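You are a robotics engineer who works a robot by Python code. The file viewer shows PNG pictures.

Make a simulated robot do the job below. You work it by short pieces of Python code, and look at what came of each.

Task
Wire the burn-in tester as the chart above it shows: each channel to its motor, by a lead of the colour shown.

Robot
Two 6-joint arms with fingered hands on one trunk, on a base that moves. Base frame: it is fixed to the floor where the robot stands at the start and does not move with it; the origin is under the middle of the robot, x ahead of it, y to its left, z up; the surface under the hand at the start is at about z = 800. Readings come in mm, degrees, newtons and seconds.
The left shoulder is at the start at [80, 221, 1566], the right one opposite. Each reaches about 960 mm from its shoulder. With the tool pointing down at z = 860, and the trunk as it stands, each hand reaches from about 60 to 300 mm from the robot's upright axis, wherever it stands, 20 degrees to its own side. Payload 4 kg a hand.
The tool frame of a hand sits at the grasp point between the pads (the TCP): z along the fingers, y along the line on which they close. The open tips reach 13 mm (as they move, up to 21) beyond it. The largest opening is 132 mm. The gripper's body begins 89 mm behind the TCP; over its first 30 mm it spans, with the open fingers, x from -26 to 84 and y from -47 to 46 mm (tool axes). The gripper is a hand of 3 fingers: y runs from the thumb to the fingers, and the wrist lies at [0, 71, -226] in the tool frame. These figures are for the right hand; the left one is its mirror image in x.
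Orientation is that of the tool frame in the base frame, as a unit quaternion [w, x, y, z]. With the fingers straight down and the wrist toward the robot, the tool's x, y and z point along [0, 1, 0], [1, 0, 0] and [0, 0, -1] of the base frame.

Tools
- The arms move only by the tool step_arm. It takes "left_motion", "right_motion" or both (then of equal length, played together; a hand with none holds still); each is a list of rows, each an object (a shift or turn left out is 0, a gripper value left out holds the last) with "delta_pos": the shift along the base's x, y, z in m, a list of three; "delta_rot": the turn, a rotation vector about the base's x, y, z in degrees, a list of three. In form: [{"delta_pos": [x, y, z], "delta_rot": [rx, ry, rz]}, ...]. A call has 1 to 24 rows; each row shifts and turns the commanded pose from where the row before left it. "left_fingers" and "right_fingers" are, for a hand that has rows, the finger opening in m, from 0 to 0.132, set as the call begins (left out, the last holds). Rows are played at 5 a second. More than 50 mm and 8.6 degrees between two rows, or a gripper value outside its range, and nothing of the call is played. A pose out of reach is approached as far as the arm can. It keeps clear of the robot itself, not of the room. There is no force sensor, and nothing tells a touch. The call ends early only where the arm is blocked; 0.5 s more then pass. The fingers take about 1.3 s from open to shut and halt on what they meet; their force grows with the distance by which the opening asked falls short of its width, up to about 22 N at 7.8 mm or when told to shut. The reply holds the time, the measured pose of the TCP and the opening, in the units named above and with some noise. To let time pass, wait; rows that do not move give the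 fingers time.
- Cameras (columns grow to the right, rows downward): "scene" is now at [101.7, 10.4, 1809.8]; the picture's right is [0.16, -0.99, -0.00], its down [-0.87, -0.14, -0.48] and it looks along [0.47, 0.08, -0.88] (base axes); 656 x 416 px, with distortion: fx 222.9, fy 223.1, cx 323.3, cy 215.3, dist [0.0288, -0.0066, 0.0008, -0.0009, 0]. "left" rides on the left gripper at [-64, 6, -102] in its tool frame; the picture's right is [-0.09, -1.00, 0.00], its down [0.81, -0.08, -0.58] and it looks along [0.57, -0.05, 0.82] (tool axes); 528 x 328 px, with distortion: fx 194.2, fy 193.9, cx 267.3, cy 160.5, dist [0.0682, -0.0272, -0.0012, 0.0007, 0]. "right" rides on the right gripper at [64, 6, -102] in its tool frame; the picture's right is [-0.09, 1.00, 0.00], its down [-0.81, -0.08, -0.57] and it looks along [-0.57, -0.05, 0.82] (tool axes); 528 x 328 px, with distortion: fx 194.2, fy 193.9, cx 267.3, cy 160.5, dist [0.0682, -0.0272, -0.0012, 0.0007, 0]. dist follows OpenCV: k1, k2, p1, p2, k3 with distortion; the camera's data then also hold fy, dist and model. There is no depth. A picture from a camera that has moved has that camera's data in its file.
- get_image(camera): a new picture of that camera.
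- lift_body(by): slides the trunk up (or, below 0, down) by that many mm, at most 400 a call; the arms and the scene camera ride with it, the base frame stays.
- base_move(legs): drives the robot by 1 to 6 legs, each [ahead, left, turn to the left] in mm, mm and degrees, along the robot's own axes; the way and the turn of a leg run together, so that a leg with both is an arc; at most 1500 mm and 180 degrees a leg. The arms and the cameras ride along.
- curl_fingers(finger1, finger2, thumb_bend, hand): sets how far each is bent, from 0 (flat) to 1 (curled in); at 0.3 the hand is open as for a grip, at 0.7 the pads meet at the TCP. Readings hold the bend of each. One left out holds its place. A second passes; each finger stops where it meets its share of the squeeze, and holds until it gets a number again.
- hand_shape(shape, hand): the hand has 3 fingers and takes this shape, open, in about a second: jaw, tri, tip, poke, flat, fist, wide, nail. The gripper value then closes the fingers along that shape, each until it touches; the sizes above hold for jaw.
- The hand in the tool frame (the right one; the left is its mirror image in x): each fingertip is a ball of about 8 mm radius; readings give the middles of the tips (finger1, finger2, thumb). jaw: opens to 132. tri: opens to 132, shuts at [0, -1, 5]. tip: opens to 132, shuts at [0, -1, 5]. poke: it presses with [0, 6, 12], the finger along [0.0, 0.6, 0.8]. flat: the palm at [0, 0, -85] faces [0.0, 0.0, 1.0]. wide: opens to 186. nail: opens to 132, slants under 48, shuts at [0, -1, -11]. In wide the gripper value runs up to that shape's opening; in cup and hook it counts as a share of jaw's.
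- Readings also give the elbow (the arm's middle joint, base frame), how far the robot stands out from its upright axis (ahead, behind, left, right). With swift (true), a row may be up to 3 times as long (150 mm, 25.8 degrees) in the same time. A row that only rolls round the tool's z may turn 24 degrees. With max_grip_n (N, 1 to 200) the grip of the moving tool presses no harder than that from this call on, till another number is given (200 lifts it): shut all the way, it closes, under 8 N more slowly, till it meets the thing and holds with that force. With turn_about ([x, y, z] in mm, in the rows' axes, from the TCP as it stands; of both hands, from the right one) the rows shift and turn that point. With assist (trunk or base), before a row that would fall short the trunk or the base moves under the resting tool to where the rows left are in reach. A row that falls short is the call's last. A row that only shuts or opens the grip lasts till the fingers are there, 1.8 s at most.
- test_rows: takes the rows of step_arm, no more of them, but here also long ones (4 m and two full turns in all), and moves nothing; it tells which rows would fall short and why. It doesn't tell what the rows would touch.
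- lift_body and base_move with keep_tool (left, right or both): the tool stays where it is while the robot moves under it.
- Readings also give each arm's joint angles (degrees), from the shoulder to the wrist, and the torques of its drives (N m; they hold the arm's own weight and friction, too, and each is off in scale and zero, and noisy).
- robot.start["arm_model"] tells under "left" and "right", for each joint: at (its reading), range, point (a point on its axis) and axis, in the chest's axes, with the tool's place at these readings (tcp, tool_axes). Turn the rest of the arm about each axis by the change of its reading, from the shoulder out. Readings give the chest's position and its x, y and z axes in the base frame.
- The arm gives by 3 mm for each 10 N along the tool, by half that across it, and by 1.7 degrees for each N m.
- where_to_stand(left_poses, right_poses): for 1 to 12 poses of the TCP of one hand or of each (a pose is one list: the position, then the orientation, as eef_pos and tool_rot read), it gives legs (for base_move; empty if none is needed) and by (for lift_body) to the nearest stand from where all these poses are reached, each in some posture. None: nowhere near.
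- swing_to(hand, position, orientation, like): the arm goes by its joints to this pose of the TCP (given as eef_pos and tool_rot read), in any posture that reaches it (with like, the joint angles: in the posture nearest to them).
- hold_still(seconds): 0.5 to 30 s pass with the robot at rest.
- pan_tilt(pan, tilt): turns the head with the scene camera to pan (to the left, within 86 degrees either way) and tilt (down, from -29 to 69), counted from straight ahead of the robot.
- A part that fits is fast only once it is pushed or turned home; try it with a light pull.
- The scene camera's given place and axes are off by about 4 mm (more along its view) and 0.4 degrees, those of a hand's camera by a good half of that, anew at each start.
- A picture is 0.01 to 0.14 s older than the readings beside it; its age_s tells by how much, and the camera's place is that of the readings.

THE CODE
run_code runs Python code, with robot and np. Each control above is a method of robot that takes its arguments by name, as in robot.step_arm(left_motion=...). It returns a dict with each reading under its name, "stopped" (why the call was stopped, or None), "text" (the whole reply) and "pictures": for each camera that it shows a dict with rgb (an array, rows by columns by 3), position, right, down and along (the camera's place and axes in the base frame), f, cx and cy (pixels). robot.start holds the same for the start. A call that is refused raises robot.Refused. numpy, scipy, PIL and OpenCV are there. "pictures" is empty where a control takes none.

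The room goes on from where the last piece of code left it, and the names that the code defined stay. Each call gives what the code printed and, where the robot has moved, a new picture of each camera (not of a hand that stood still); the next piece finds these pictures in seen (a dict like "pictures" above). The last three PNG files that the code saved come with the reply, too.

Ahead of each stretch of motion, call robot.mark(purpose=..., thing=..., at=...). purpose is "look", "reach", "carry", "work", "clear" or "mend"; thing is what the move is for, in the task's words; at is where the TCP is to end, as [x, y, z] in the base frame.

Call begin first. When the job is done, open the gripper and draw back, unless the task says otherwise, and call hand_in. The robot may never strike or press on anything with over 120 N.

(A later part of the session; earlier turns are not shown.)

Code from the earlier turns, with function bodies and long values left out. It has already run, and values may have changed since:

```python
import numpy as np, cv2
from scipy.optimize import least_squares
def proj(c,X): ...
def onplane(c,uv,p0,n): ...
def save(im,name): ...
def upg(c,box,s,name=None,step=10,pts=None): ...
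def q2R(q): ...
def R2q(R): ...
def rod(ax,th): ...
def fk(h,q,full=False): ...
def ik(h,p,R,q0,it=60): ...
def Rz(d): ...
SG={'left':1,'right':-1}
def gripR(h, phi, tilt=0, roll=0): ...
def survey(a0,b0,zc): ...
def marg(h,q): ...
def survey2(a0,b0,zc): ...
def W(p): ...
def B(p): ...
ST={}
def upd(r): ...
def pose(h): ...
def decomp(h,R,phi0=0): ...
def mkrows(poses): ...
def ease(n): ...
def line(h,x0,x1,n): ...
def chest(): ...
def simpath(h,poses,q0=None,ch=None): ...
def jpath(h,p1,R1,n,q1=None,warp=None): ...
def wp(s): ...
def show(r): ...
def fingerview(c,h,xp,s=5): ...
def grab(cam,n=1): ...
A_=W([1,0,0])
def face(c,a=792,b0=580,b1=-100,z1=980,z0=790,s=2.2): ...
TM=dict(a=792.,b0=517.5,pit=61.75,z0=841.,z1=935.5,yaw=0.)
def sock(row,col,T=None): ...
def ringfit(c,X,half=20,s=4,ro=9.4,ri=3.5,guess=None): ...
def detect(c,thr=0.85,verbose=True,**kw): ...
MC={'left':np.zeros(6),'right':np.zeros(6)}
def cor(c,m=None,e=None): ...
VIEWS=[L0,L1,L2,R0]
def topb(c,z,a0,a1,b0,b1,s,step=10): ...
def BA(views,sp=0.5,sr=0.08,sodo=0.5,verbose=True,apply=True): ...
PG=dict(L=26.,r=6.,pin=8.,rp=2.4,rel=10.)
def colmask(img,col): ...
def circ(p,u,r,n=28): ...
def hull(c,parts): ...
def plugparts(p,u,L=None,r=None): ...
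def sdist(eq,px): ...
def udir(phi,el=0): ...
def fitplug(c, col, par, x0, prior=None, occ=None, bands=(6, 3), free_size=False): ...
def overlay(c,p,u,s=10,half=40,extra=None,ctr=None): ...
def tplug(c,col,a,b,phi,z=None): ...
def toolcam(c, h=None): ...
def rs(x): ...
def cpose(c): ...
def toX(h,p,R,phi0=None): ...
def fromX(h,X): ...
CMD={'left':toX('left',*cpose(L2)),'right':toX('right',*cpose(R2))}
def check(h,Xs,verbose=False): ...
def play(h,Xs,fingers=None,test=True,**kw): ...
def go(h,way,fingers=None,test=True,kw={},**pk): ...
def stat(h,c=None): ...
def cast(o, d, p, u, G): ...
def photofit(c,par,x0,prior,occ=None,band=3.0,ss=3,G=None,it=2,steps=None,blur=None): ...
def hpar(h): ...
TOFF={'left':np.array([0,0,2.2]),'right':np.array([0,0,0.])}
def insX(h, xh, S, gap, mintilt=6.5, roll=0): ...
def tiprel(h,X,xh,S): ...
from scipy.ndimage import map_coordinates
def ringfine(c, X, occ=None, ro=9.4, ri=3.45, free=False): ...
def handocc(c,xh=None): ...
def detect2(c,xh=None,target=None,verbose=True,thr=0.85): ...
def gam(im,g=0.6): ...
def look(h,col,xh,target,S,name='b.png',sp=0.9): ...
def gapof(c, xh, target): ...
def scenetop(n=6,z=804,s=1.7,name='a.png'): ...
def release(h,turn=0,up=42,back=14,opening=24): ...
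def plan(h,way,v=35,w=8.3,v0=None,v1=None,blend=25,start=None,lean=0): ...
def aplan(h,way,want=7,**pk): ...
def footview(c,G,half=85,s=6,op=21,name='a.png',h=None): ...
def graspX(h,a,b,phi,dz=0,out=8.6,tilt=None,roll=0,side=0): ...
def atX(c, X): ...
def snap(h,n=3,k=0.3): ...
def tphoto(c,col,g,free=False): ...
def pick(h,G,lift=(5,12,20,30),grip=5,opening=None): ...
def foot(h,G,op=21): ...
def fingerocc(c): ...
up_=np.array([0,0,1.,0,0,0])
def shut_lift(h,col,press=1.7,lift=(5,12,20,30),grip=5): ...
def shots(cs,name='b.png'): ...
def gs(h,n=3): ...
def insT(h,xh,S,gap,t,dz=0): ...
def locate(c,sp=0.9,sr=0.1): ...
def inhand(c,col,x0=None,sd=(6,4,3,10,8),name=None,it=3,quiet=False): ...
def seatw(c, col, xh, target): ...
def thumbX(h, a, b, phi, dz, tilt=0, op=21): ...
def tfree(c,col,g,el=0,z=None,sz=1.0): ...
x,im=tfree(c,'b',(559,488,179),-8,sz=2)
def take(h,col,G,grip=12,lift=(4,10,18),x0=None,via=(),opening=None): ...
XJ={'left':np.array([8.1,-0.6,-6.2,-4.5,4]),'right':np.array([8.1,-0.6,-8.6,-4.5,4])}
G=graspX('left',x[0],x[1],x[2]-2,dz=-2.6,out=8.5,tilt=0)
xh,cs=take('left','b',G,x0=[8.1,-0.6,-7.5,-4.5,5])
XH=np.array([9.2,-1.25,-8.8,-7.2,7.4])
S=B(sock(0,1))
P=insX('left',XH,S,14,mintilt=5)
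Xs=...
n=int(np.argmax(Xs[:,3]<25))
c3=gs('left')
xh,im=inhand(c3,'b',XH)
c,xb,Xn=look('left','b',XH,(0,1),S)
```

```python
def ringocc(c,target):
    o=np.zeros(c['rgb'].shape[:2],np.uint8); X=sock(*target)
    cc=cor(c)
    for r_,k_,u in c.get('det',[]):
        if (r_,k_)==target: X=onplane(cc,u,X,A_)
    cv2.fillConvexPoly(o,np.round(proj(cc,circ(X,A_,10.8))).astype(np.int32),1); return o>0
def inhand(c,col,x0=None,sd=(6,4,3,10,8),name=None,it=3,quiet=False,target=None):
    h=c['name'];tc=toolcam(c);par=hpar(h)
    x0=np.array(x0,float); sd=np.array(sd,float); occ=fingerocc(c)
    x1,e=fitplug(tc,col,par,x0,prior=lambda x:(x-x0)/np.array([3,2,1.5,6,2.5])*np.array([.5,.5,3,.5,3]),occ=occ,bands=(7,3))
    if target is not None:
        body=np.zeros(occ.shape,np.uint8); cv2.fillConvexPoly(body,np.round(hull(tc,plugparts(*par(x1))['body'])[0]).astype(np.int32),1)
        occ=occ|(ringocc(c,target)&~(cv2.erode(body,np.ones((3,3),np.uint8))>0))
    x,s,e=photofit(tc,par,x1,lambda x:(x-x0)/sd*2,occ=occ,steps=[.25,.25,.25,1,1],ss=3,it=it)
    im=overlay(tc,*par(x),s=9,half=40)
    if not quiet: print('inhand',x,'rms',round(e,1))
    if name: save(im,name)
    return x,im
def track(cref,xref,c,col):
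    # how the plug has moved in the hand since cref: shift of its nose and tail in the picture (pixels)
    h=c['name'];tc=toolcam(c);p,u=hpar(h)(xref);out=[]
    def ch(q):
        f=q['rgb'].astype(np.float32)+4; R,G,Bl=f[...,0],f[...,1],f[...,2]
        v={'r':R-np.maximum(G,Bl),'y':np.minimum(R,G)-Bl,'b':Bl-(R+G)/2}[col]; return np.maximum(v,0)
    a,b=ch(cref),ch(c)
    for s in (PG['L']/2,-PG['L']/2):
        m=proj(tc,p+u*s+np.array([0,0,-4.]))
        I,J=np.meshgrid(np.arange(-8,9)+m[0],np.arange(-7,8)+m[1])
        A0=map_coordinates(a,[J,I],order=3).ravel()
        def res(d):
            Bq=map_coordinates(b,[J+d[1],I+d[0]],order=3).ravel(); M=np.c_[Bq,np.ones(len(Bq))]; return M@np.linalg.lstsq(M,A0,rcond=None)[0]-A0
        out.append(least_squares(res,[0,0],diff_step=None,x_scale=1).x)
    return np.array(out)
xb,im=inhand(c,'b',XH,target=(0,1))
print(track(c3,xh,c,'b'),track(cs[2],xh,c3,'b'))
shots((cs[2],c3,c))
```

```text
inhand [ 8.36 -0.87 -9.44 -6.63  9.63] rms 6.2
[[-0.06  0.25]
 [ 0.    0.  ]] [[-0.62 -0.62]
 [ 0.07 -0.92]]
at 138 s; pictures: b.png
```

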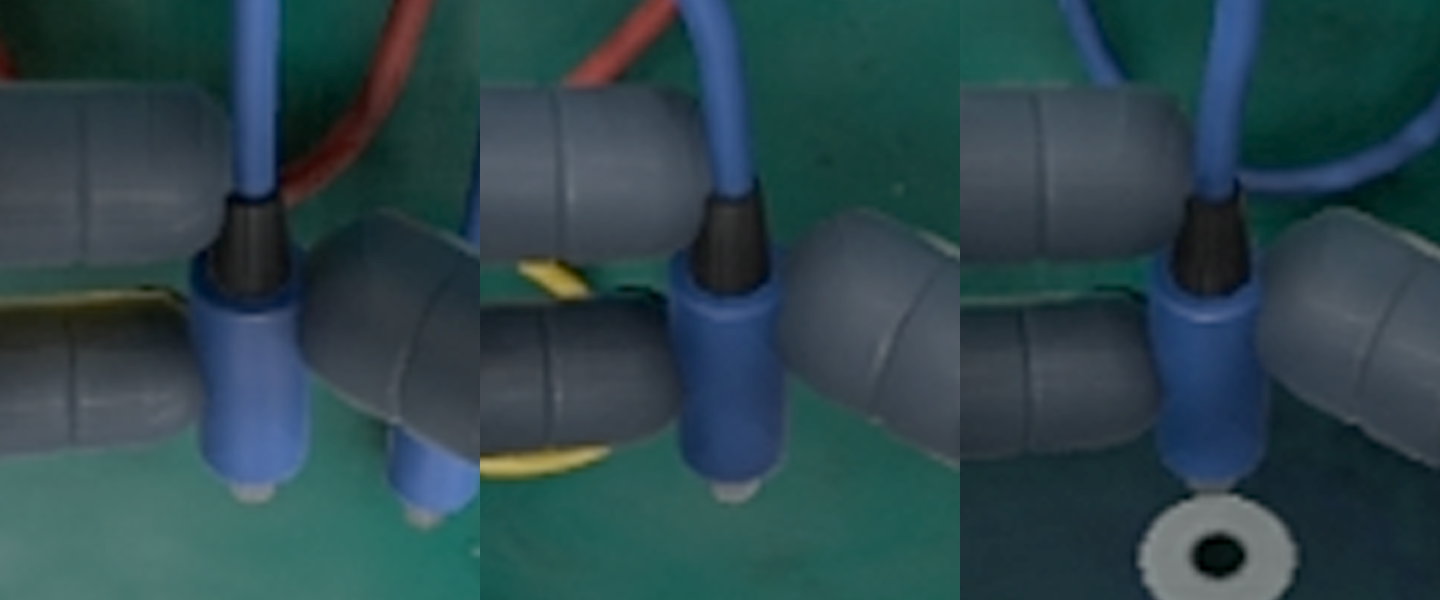

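```python
def aim(h,xh,target,S,show=True):
    c=gs(h,4); c['det']=detect2(c,xh,target,verbose=False)
    Xn,cc=locate(c); d,ang=tiprel(h,Xn,xh,S)
    print('rings',[(r,k+1) for r,k,_ in c['det']],'actual-cmd',Xn-CMD[h],'tip',d,ang)
    if show:
        m=proj(toolcam(c),hpar(h)(xh)[0]); save(gam(upg(c,(m[0]-50,m[1]-42,m[0]+50,m[1]+53),8,step=0)),'b.png')
    return c,Xn
VIEWS.append(c);CMD['left']=Xn
XH=np.array([9.3,-1.2,-8.8,-7.1,7.8]);T0=8.3
robot.mark(purpose='work',thing='blue lead into channel 2',at=W(insT('left',XH,S,-8,T0)[:3]).round().tolist())
play('left',[CMD['left']]+[insT('left',XH,S,g,T0) for g in (8,4.5,3)],test=False)
c,Xn=aim('left',XH,(0,1),S)
```

```text
left t=139.0 cmd [761.6 459.5 829.3  -6.9   8.3   0. ] read-cmd [-1.7  0.8 -1.1  0.1 -0.1  0.2] cam-cmd [-0.46 -0.27 -0.01 -0.01 -0.05  0.12]
   w=6.5 tips=[[-11.8, 9.9, -10.7], [11.8, 10.8, -11.0], [-0.4, -12.6, -12.6]] bend=[0.74, 0.73, 0.55] tq=[-0.81, 11.81, 0.54, 4.15, -0.23, 0.23, -0.06]
rings [(0, 2), (0, 4)] actual-cmd [ 0.02  0.85  0.01  0.02 -0.04  0.15] tip [-2.98  0.83 -0.  ] [0.13 0.41]
at 140 s; pictures: scene, left, b.png
```

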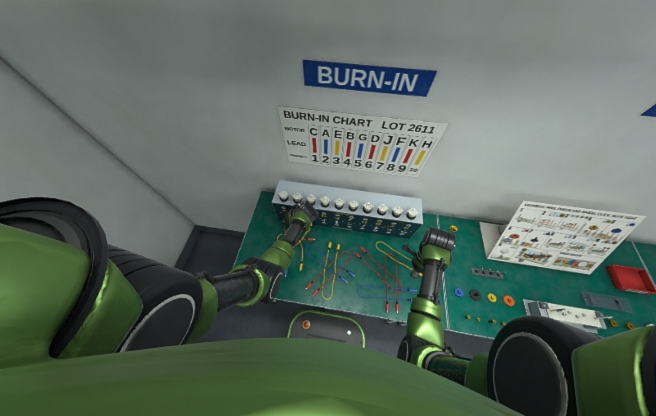

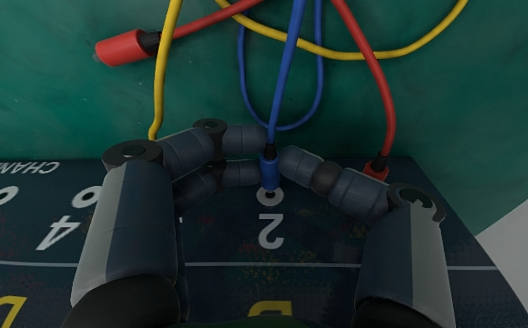

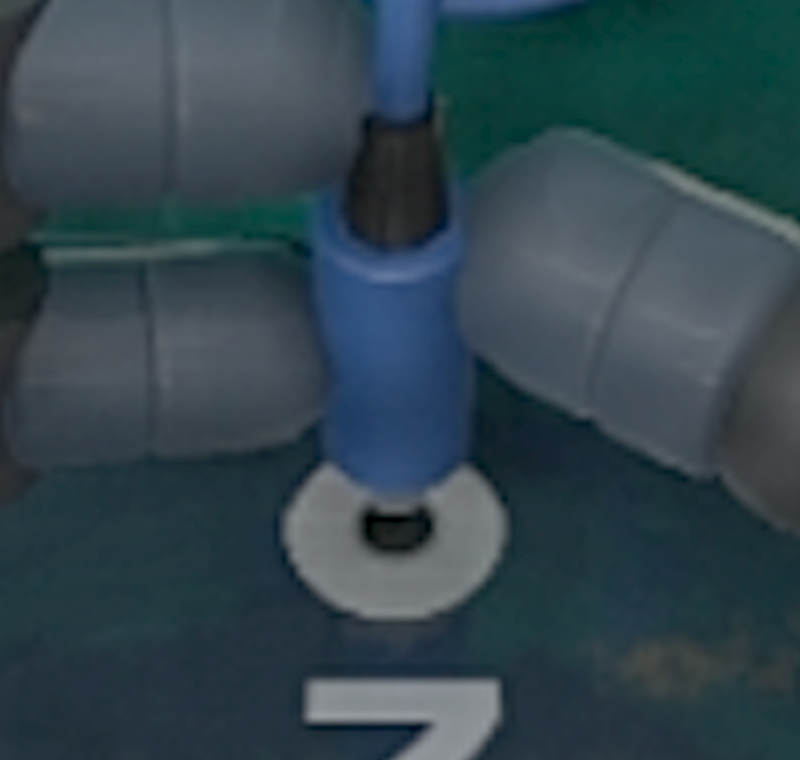

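```python
VIEWS.append(c);CMD['left']=Xn
S2_=S+[0,0.3,0]
play('left',[CMD['left']]+[insT('left',XH,S2_,g,T0,dz) for g,dz in ((1,0),(-1.5,0.1),(-4,0.5),(-6.5,1.0),(-9,1.3))],test=False)
c=gs('left',4);xb,im=inhand(c,'b',XH,target=(0,1));c['det']=detect2(c,xb,(0,1));Xn,cc=locate(c);print(Xn-CMD['left'],tiprel('left',Xn,xb,S));seatw(c,'b',xb,(0,1));shots((c3,c))
```

```text
left t=140.9 cmd [773.6 459.8 830.6  -6.9   8.3   0. ] read-cmd [-6.   0.7 -2.   0.2 -0.2  0.2] cam-cmd [-4.64 -0.8  -0.92  0.14 -0.17  0.18]
   w=6.5 tips=[[-11.8, 9.9, -10.7], [11.8, 10.8, -11.0], [-0.4, -12.6, -12.6]] bend=[0.74, 0.73, 0.55] tq=[-0.99, 18.33, -0.53, 6.97, -0.54, 1.76, 0.6]
inhand [ 9.32 -1.29 -7.94 -8.46  6.12] rms 4.4
 ring 0 2 0.62 [-0.92  0.31] r [9.27 3.45] 1.43 0.51
 ring 0 4 0.98 [-0.78  0.5 ] r [9.05 3.38] 1.01 1.0
[-4.71  0.12 -1.21  0.14 -0.18  0.23] (array([ 4.45,  1.02, -0.24]), array([1.62, 1.95]))
ring shows 6.68 mm
at 141 s; pictures: scene, left, b.png
```

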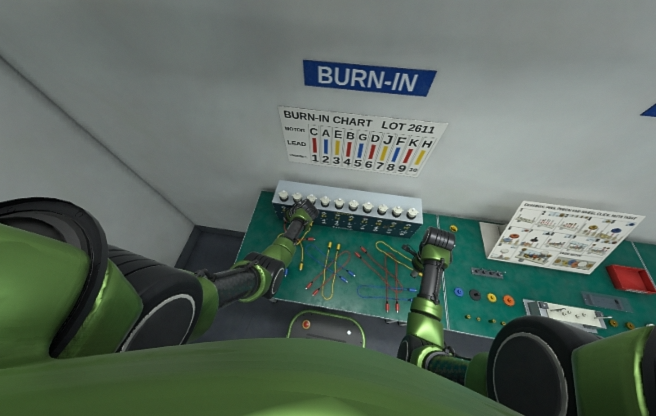

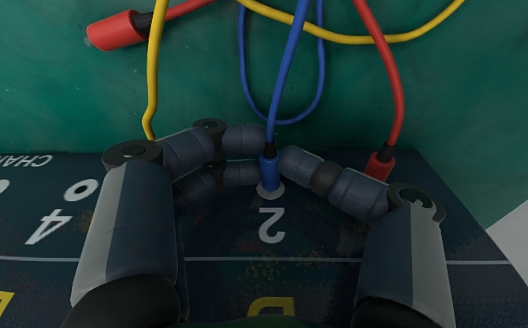

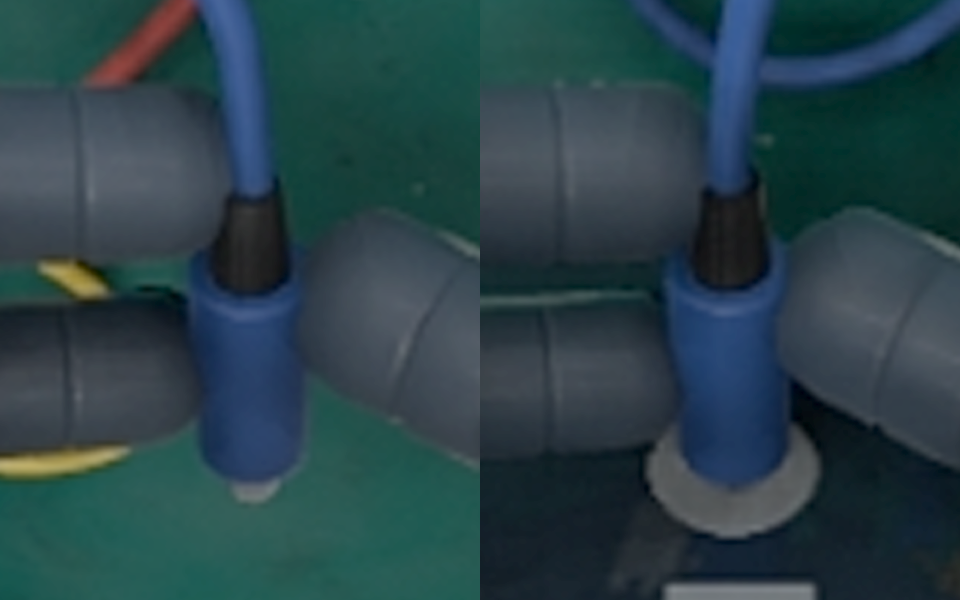

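```python
h='left'
print([ (g,insT(h,XH,S2_,g,T0,1).round(1)) for g in (-9,-12,-14.5)])
robot.mark(purpose='work',thing='blue plug into channel 2',at=W(insT(h,XH,S2_,-8,T0,0)[:3]).round().tolist())
play(h,[CMD[h],insT(h,XH,S2_,-11.8,T0,1.7),insT(h,XH,S2_,-14.3,T0,2.1)],test=False)
c,xb,Xn=look(h,'b',XH,(0,1),S)
seatw(c,'b',xb,(0,1))
```

```text
[(-9, array([773.6, 459.8, 830.3,  -6.9,   8.3,   0. ])), (-12, array([776.6, 459.8, 830.3,  -6.9,   8.3,   0. ])), (-14.5, array([779.1, 459.8, 830.3,  -6.9,   8.3,   0. ]))]
left t=141.7 cmd [778.9 459.8 831.4  -6.9   8.3   0. ] read-cmd [-5.7  1.4 -2.9  0.2 -0.2  0.2] cam-cmd [-5.07 -0.61 -2.14  0.12 -0.26  0.2 ]
   w=6.4 tips=[[-11.8, 9.9, -10.7], [11.8, 10.8, -11.0], [-0.4, -12.6, -12.6]] bend=[0.74, 0.73, 0.55] tq=[-0.63, 20.32, 0.78, 7.81, -0.73, 1.95, 0.77]
inhand [ 8.93 -0.75 -7.99 -6.86  6.8 ] rms 6.5
 ring 0 2 0.51 [-1.11 -0.37] r [9.24 3.45] 1.59 0.39
 ring 0 4 0.97 [-0.39  0.01] r [9.02 3.39] 0.98 1.0
actual-cmd [-5.45  0.5  -1.53  0.07 -0.26  0.26] tip [ 8.58  0.32 -0.05] [-0.04  1.21]
ring shows 3.27 mm
at 142 s; pictures: scene, left, b.png
```

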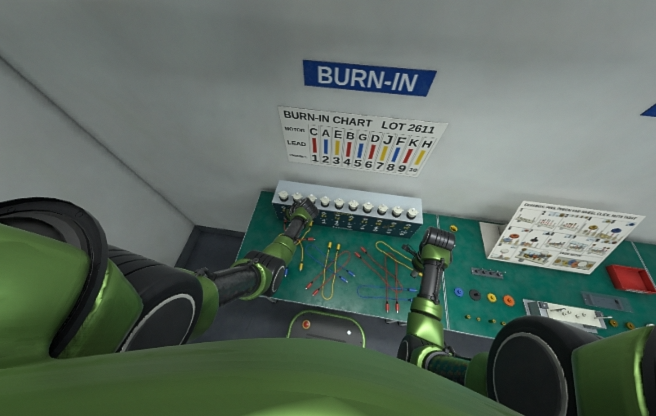

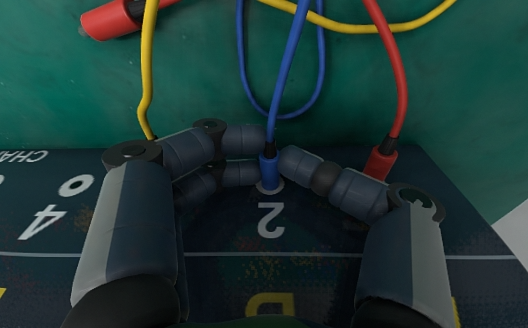

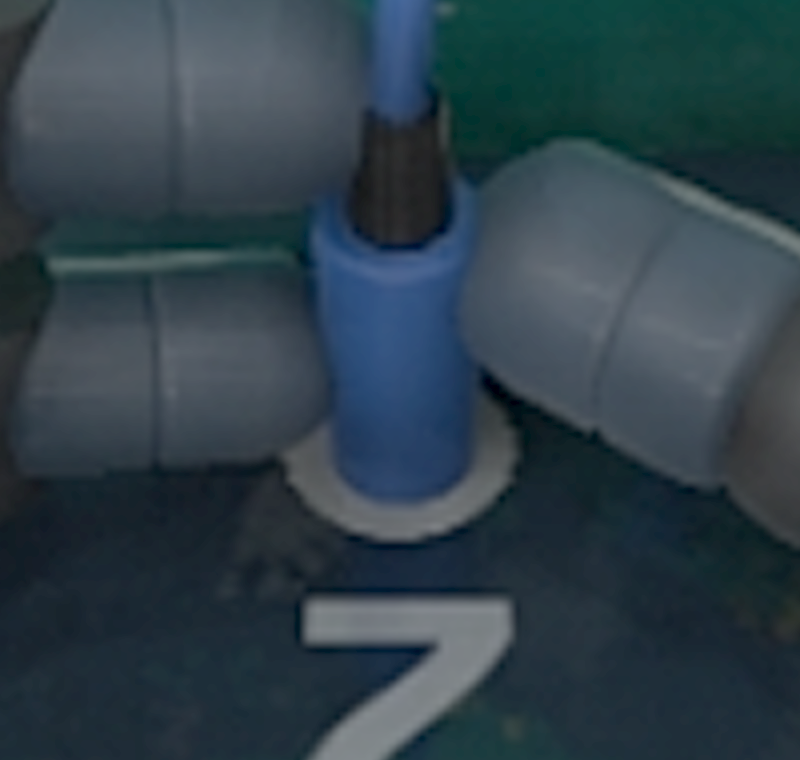

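```python
XA=Xn.copy(); XP=CMD[h].copy(); XP[0]=XA[0]-3.6; XP[2]=XA[2]-0.8
robot.mark(purpose='work',thing='light pull on blue plug in channel 2',at=W(XP[:3]).round().tolist())
play(h,[CMD[h],(CMD[h]+XP)/2,XP],test=False)
c,xb2,Xn=look(h,'b',xb,(0,1),S)
seatw(c,'b',xb2,(0,1))
```

```text
left t=142.4 cmd [769.9 459.8 829.1  -6.9   8.3   0. ] read-cmd [ 2.5 -0.9 -0.4  0.2  0.2  0.2] cam-cmd [ 3.2  -0.56 -0.17  0.1   0.06  0.24]
   w=6.4 tips=[[-11.8, 9.9, -10.7], [11.8, 10.8, -11.0], [-0.4, -12.6, -12.6]] bend=[0.74, 0.73, 0.55] tq=[-1.79, 10.31, -0.49, 3.62, 0.38, -0.21, -0.33]
inhand [10.17 -1.21 -7.38 -7.88  7.  ] rms 5.5
 ring 0 2 0.53 [-0.37 -0.27] r [9.11 3.44] 1.43 0.4
 ring 0 4 0.97 [ 0.43 -0.36] r [9.02 3.41] 0.96 1.0
actual-cmd [ 2.59 -0.21  0.62  0.1   0.07  0.22] tip [ 8.88  0.29 -0.57] [1.   1.31]
ring shows 3.10 mm
at 142 s; pictures: scene, b.png
```

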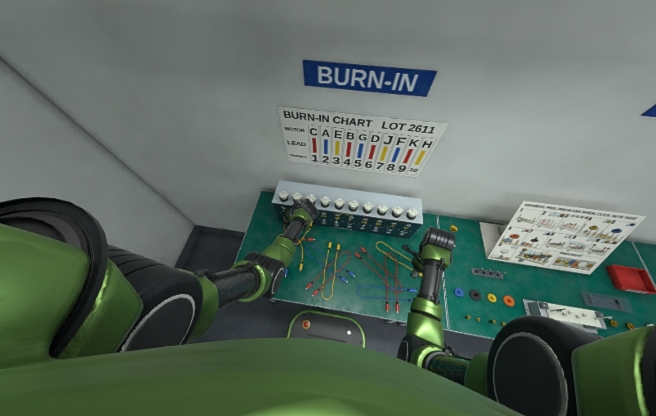

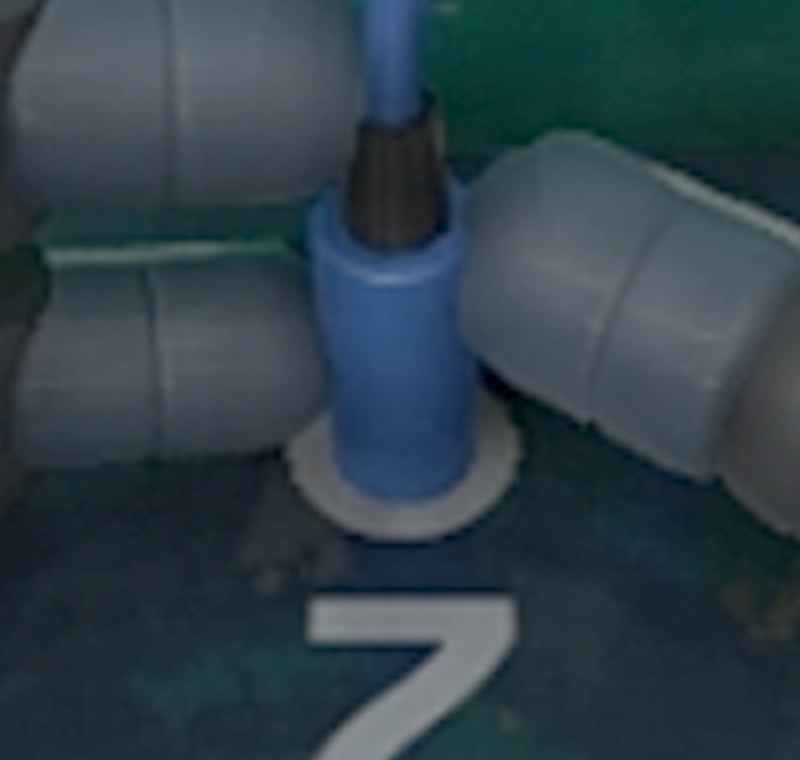

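```python
X=CMD[h]; Xr=X.copy(); Xr[0]=Xn[0]; 
robot.mark(purpose='clear',thing='plug in its socket',at=W(X[:3]+[-14,0,42]).round().tolist())
play(h,[X,X+[1.5,0,0,0,0,0],X+[2,0,0,0,0,0],X+[1,0,6,0,0,0],X+[-2,0,17,0,0,0],X+[-8,0,30,3,0,0],X+[-14,0,42,8,0,0]],fingers=24,test=False,max_grip_n=200)
c=snap(h); cs=scenetop()
save(gam(topb(cor(c),805,560,800,300,620,3,step=20),0.8),'b.png')
```

```text
left t=144.1 cmd [755.9 459.8 871.1   1.1   8.3   0. ] read-cmd [-1.5 -1.  -1.9  0.4  0.1  0. ] cam-cmd [-0.37 -2.77 -2.15  0.35  0.02 -0.03]
   w=24.6 tips=[[-12.7, 19.9, -11.5], [11.6, 20.1, -10.9], [0.5, -20.9, -11.8]] bend=[0.68, 0.68, 0.48] tq=[-1.09, 12.55, 0.17, 4.75, -0.04, 0.05, -0.04]
at 144 s; pictures: scene, left, a.png, b.png
```

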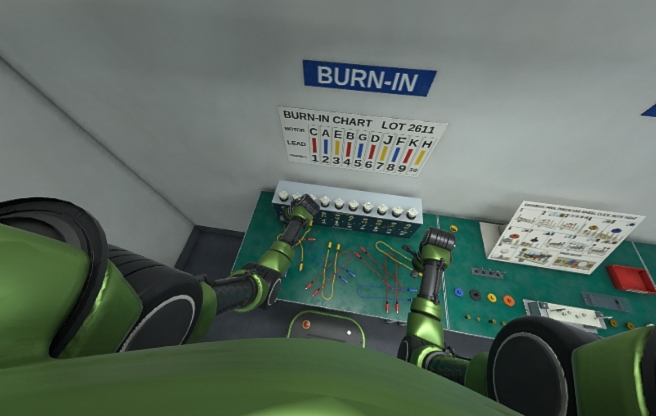

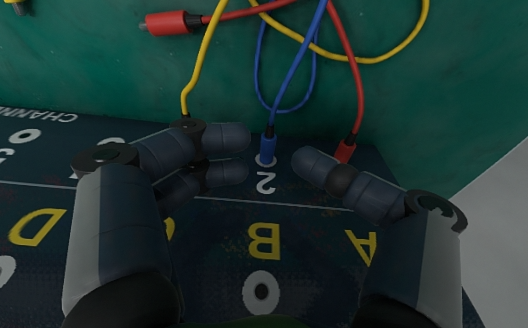

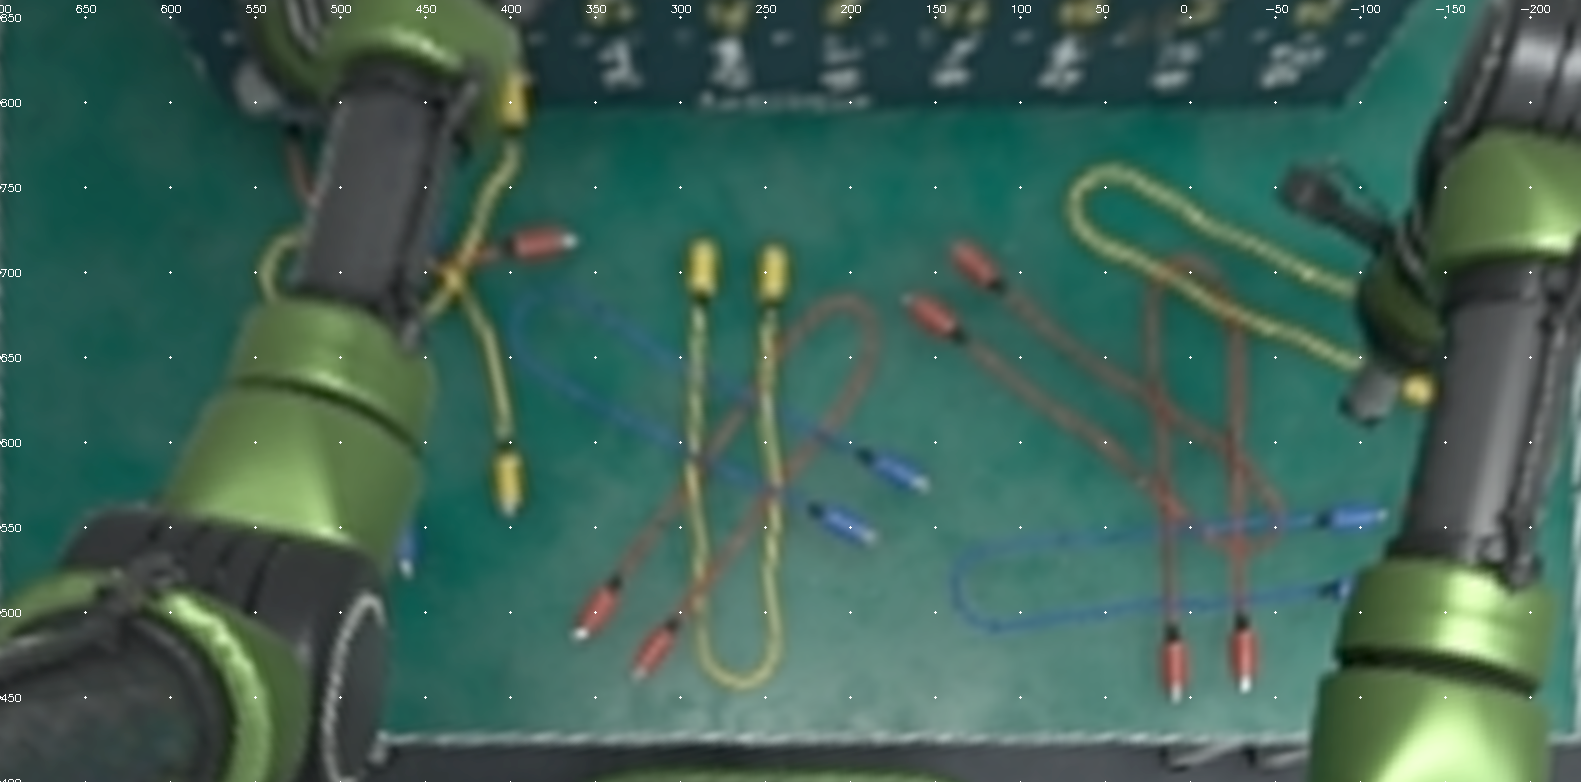

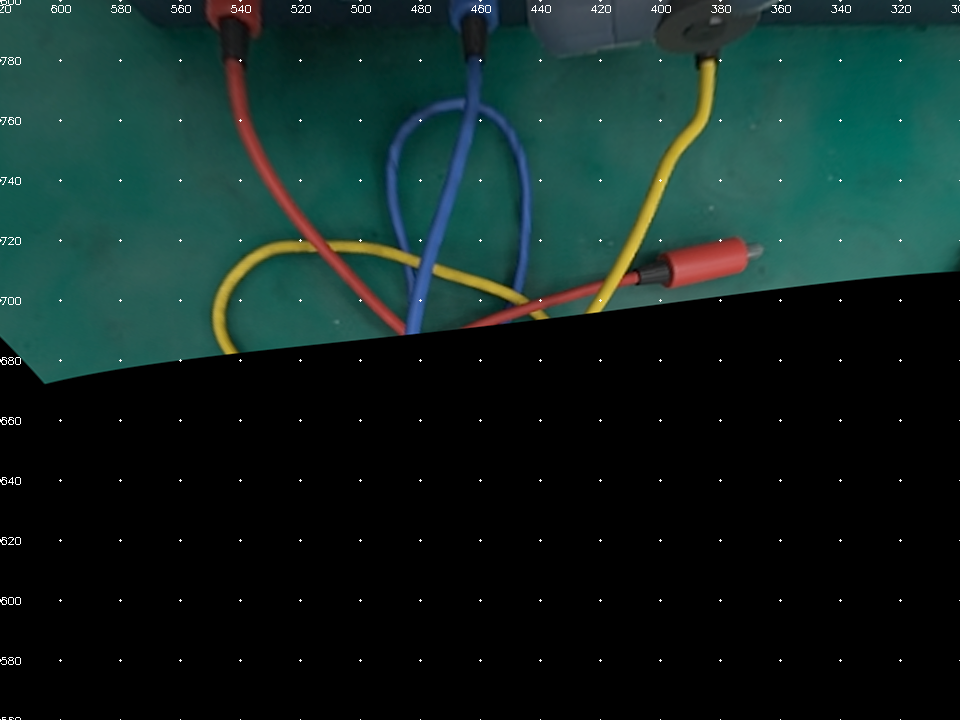

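```python
print(MC,TOFF,TM,SG)
c=snap('right',6)
save(gam(upg(c,(0,0,528,328),2.6,step=0),0.8),'a.png')
```

```text
{'left': array([-1.18,  0.25,  1.38, -0.2 , -0.09, -0.29]), 'right': array([ 0.28, -0.26, -2.13,  0.03,  0.2 ,  0.04]), 'scene': array([0., 0., 0., 0., 0., 0.])} {'left': array([0. , 0. , 2.3]), 'right': array([0., 0., 0.])} {'a': 793.5823215410394, 'b0': 521.7616593897485, 'pit': 61.98792947818575, 'z0': 839.5231498936256, 'z1': 934.551747070302, 'yaw': 0.11166174513985064} {'left': 1, 'right': -1}
right t=144.1 cmd [ 642.8  -87.2  924.9 -116.1    7.1   23.9] read-cmd [ 0.7  0.3  1.2  0.1  0.  -0. ] cam-cmd [ 0.09 -0.14  0.68  0.07  0.08 -0.04]
   w=26.5 tips=[[11.3, 21.3, -11.6], [-12.2, 21.8, -10.9], [0.5, -22.5, -12.4]] bend=[0.67, 0.67, 0.48] tq=[-0.63, 7.18, -0.7, 6.64, 0.0, -0.1, 0.06]
at 144 s; pictures: a.png
```

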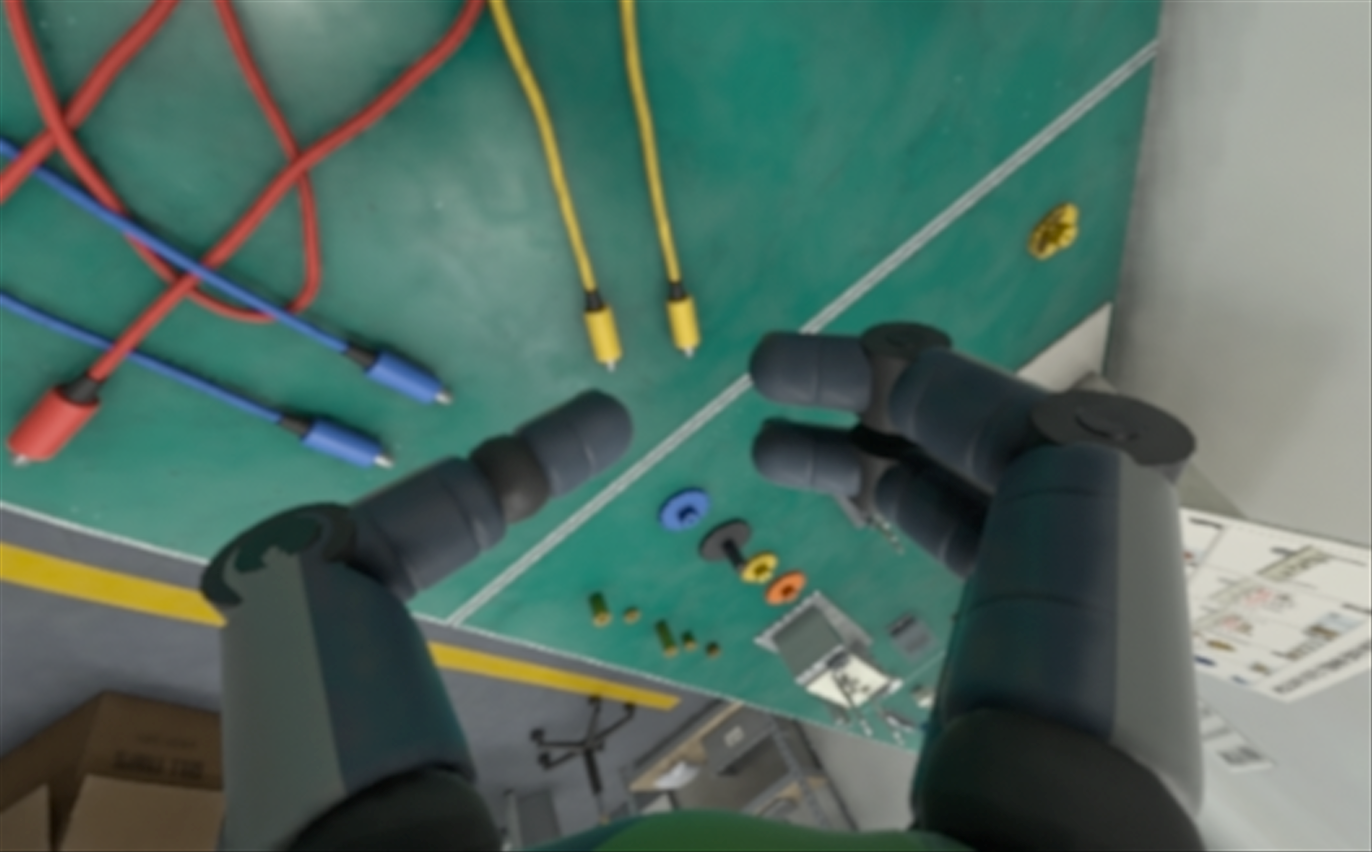

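```python
cl=grab('left',6); cl['tips']=ST['left_fingertips']
def tipsavg(h,n=8):
    T=[]
    for i in range(n):
        grab(h,1); T.append(np.array(ST[h+'_fingertips'],float))
    return np.mean(T,0)
for cc_ in (cl,c):
    cc_['tips']=tipsavg(cc_['name']); print(cc_['tips'])
def tipov(c,s=9,box=(200,105,340,205)):
    h=c['name'];tc=toolcam(c); im=gam(upg(c,box,s,step=0),0.6).copy()
    for t in np.array(c['tips']):
        t=t+TOFF[h]; d=t-tc['position'];d/=np.linalg.norm(d)
        v=proj(tc,circ(t,d,8.0)); v=(v-np.array(box[:2])+0.5)*s
        cv2.polylines(im,[np.round(v).astype(np.int32)],True,(255,255,255),1)
    return im
save(tipov(cl),'a.png'); save(tipov(c),'b.png')
```

```text
[[-12.7  19.9 -11.5]
 [ 11.6  20.1 -10.9]
 [  0.5 -20.9 -11.8]]
[[ 11.3  21.3 -11.6]
 [-12.2  21.8 -10.9]
 [  0.5 -22.5 -12.4]]
at 144 s; pictures: a.png, b.png
```

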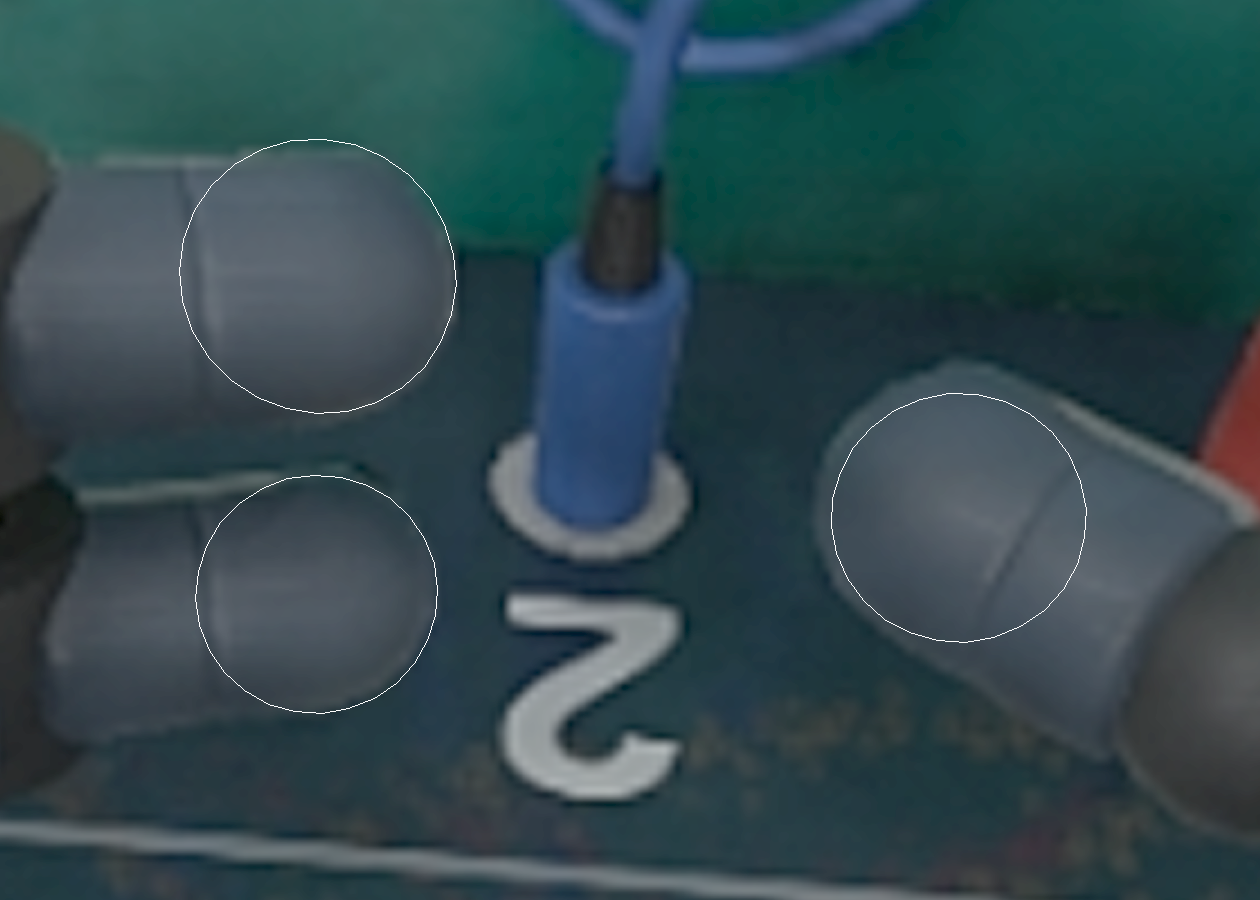

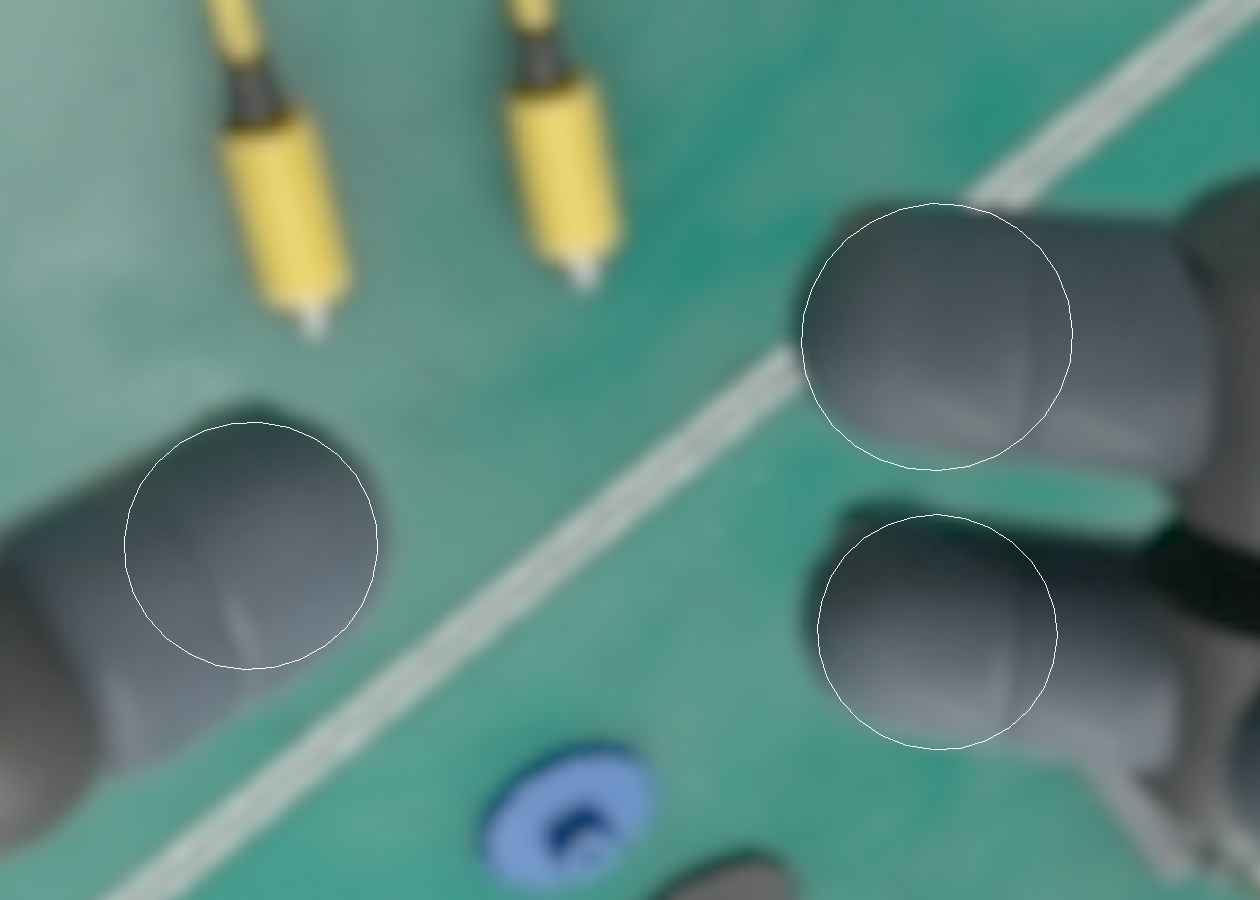

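```python
h='right'
g,im=tphoto(c,'y',[663,-160,-116]); g2,im2=tphoto(c,'y',[628,-137,-116])
save(np.hstack([im,im2]),'b.png')
G=graspX(h,g[0],g[1],g[2]-2.5*SG[h],dz=-2.3,out=8.4)
print(G)
H=G+up_*24
Xs=plan(h,[H+[0,0,25,0,0,4],H],v=30); print(len(Xs),check(h,Xs))
footview(c,G)
```

```text
on mat [ 657.15 -156.79 -113.58  805.5     3.63] rms 5.0 sil [ 657.04 -156.67 -112.16]
on mat [ 623.65 -132.31 -115.87  805.51    3.42] rms 4.7 sil [ 623.73 -132.46 -115.99]
[ 660.54 -149.68  794.94 -111.08    3.      0.  ]
7 (np.float64(4.842197548243405), np.float64(0.01719379409357745))
at 144 s; pictures: b.png, a.png
```

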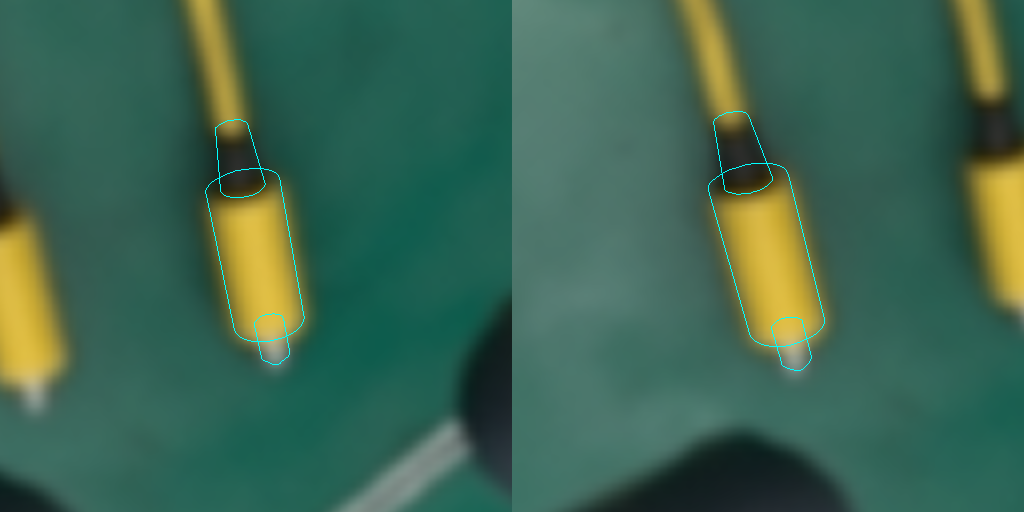

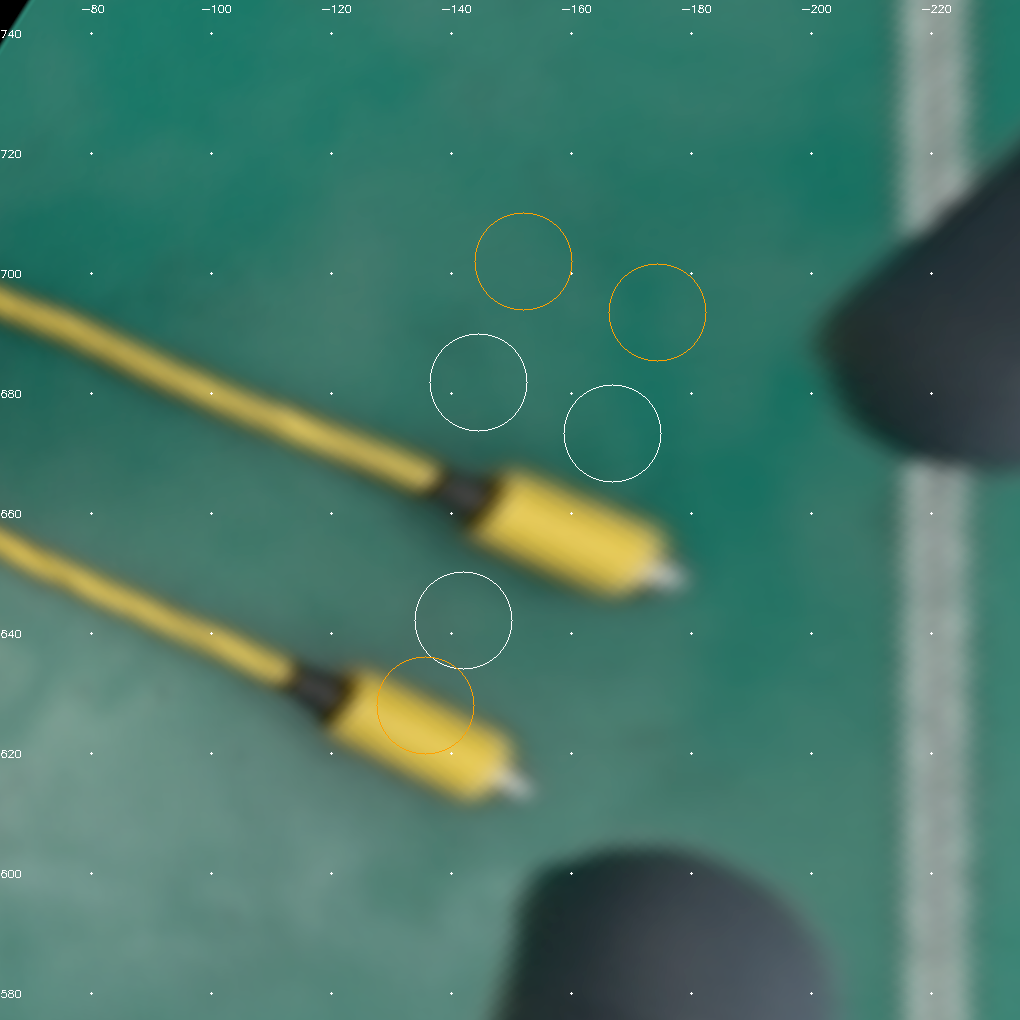

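```python
robot.mark(purpose='reach',thing='yellow lead, plug for channel 10',at=W(G[:3]).round().tolist())
c_far=c
play(h,Xs,fingers=21)
c=snap(h,5)
g,im=tphoto(c,'y',g[:3]); g2,im2=tphoto(c,'y',g2[:3]); gf,im3=tphoto(c,'y',g[:3],free=True)
save(np.hstack([im,im2]),'b.png')
G=graspX(h,g[0],g[1],g[2]-2.5*SG[h],dz=-2.3,out=8.4); print(G)
footview(c,G)
```

```text
right t=146.5 cmd [ 660.5 -149.7  818.9 -111.1    3.     0. ] read-cmd [ 0.7  0.1 -0.7 -0.2  0.2  0.1] cam-cmd [ 1.02 -0.03  0.4  -0.1   0.06  0.12]
   w=20.2 tips=[[12.1, 18.0, -9.6], [-12.2, 17.7, -10.1], [0.0, -18.7, -11.9]] bend=[0.69, 0.69, 0.48] tq=[-0.84, 14.22, -0.93, 4.88, 0.01, -0.54, 0.0]
on mat [ 658.26 -157.71 -113.01  805.5     4.2 ] rms 6.6 sil [ 658.17 -158.04 -112.63]
on mat [ 624.66 -133.2  -114.43  805.47    3.71] rms 7.4 sil [ 624.94 -133.07 -116.85]
on mat [ 657.97 -158.29 -112.99  804.67    5.07] rms 6.6 sil [ 658.16 -158.04 -112.64]
[ 661.57 -150.57  794.94 -110.51    3.      0.  ]
at 146 s; pictures: scene, right, b.png, a.png
```

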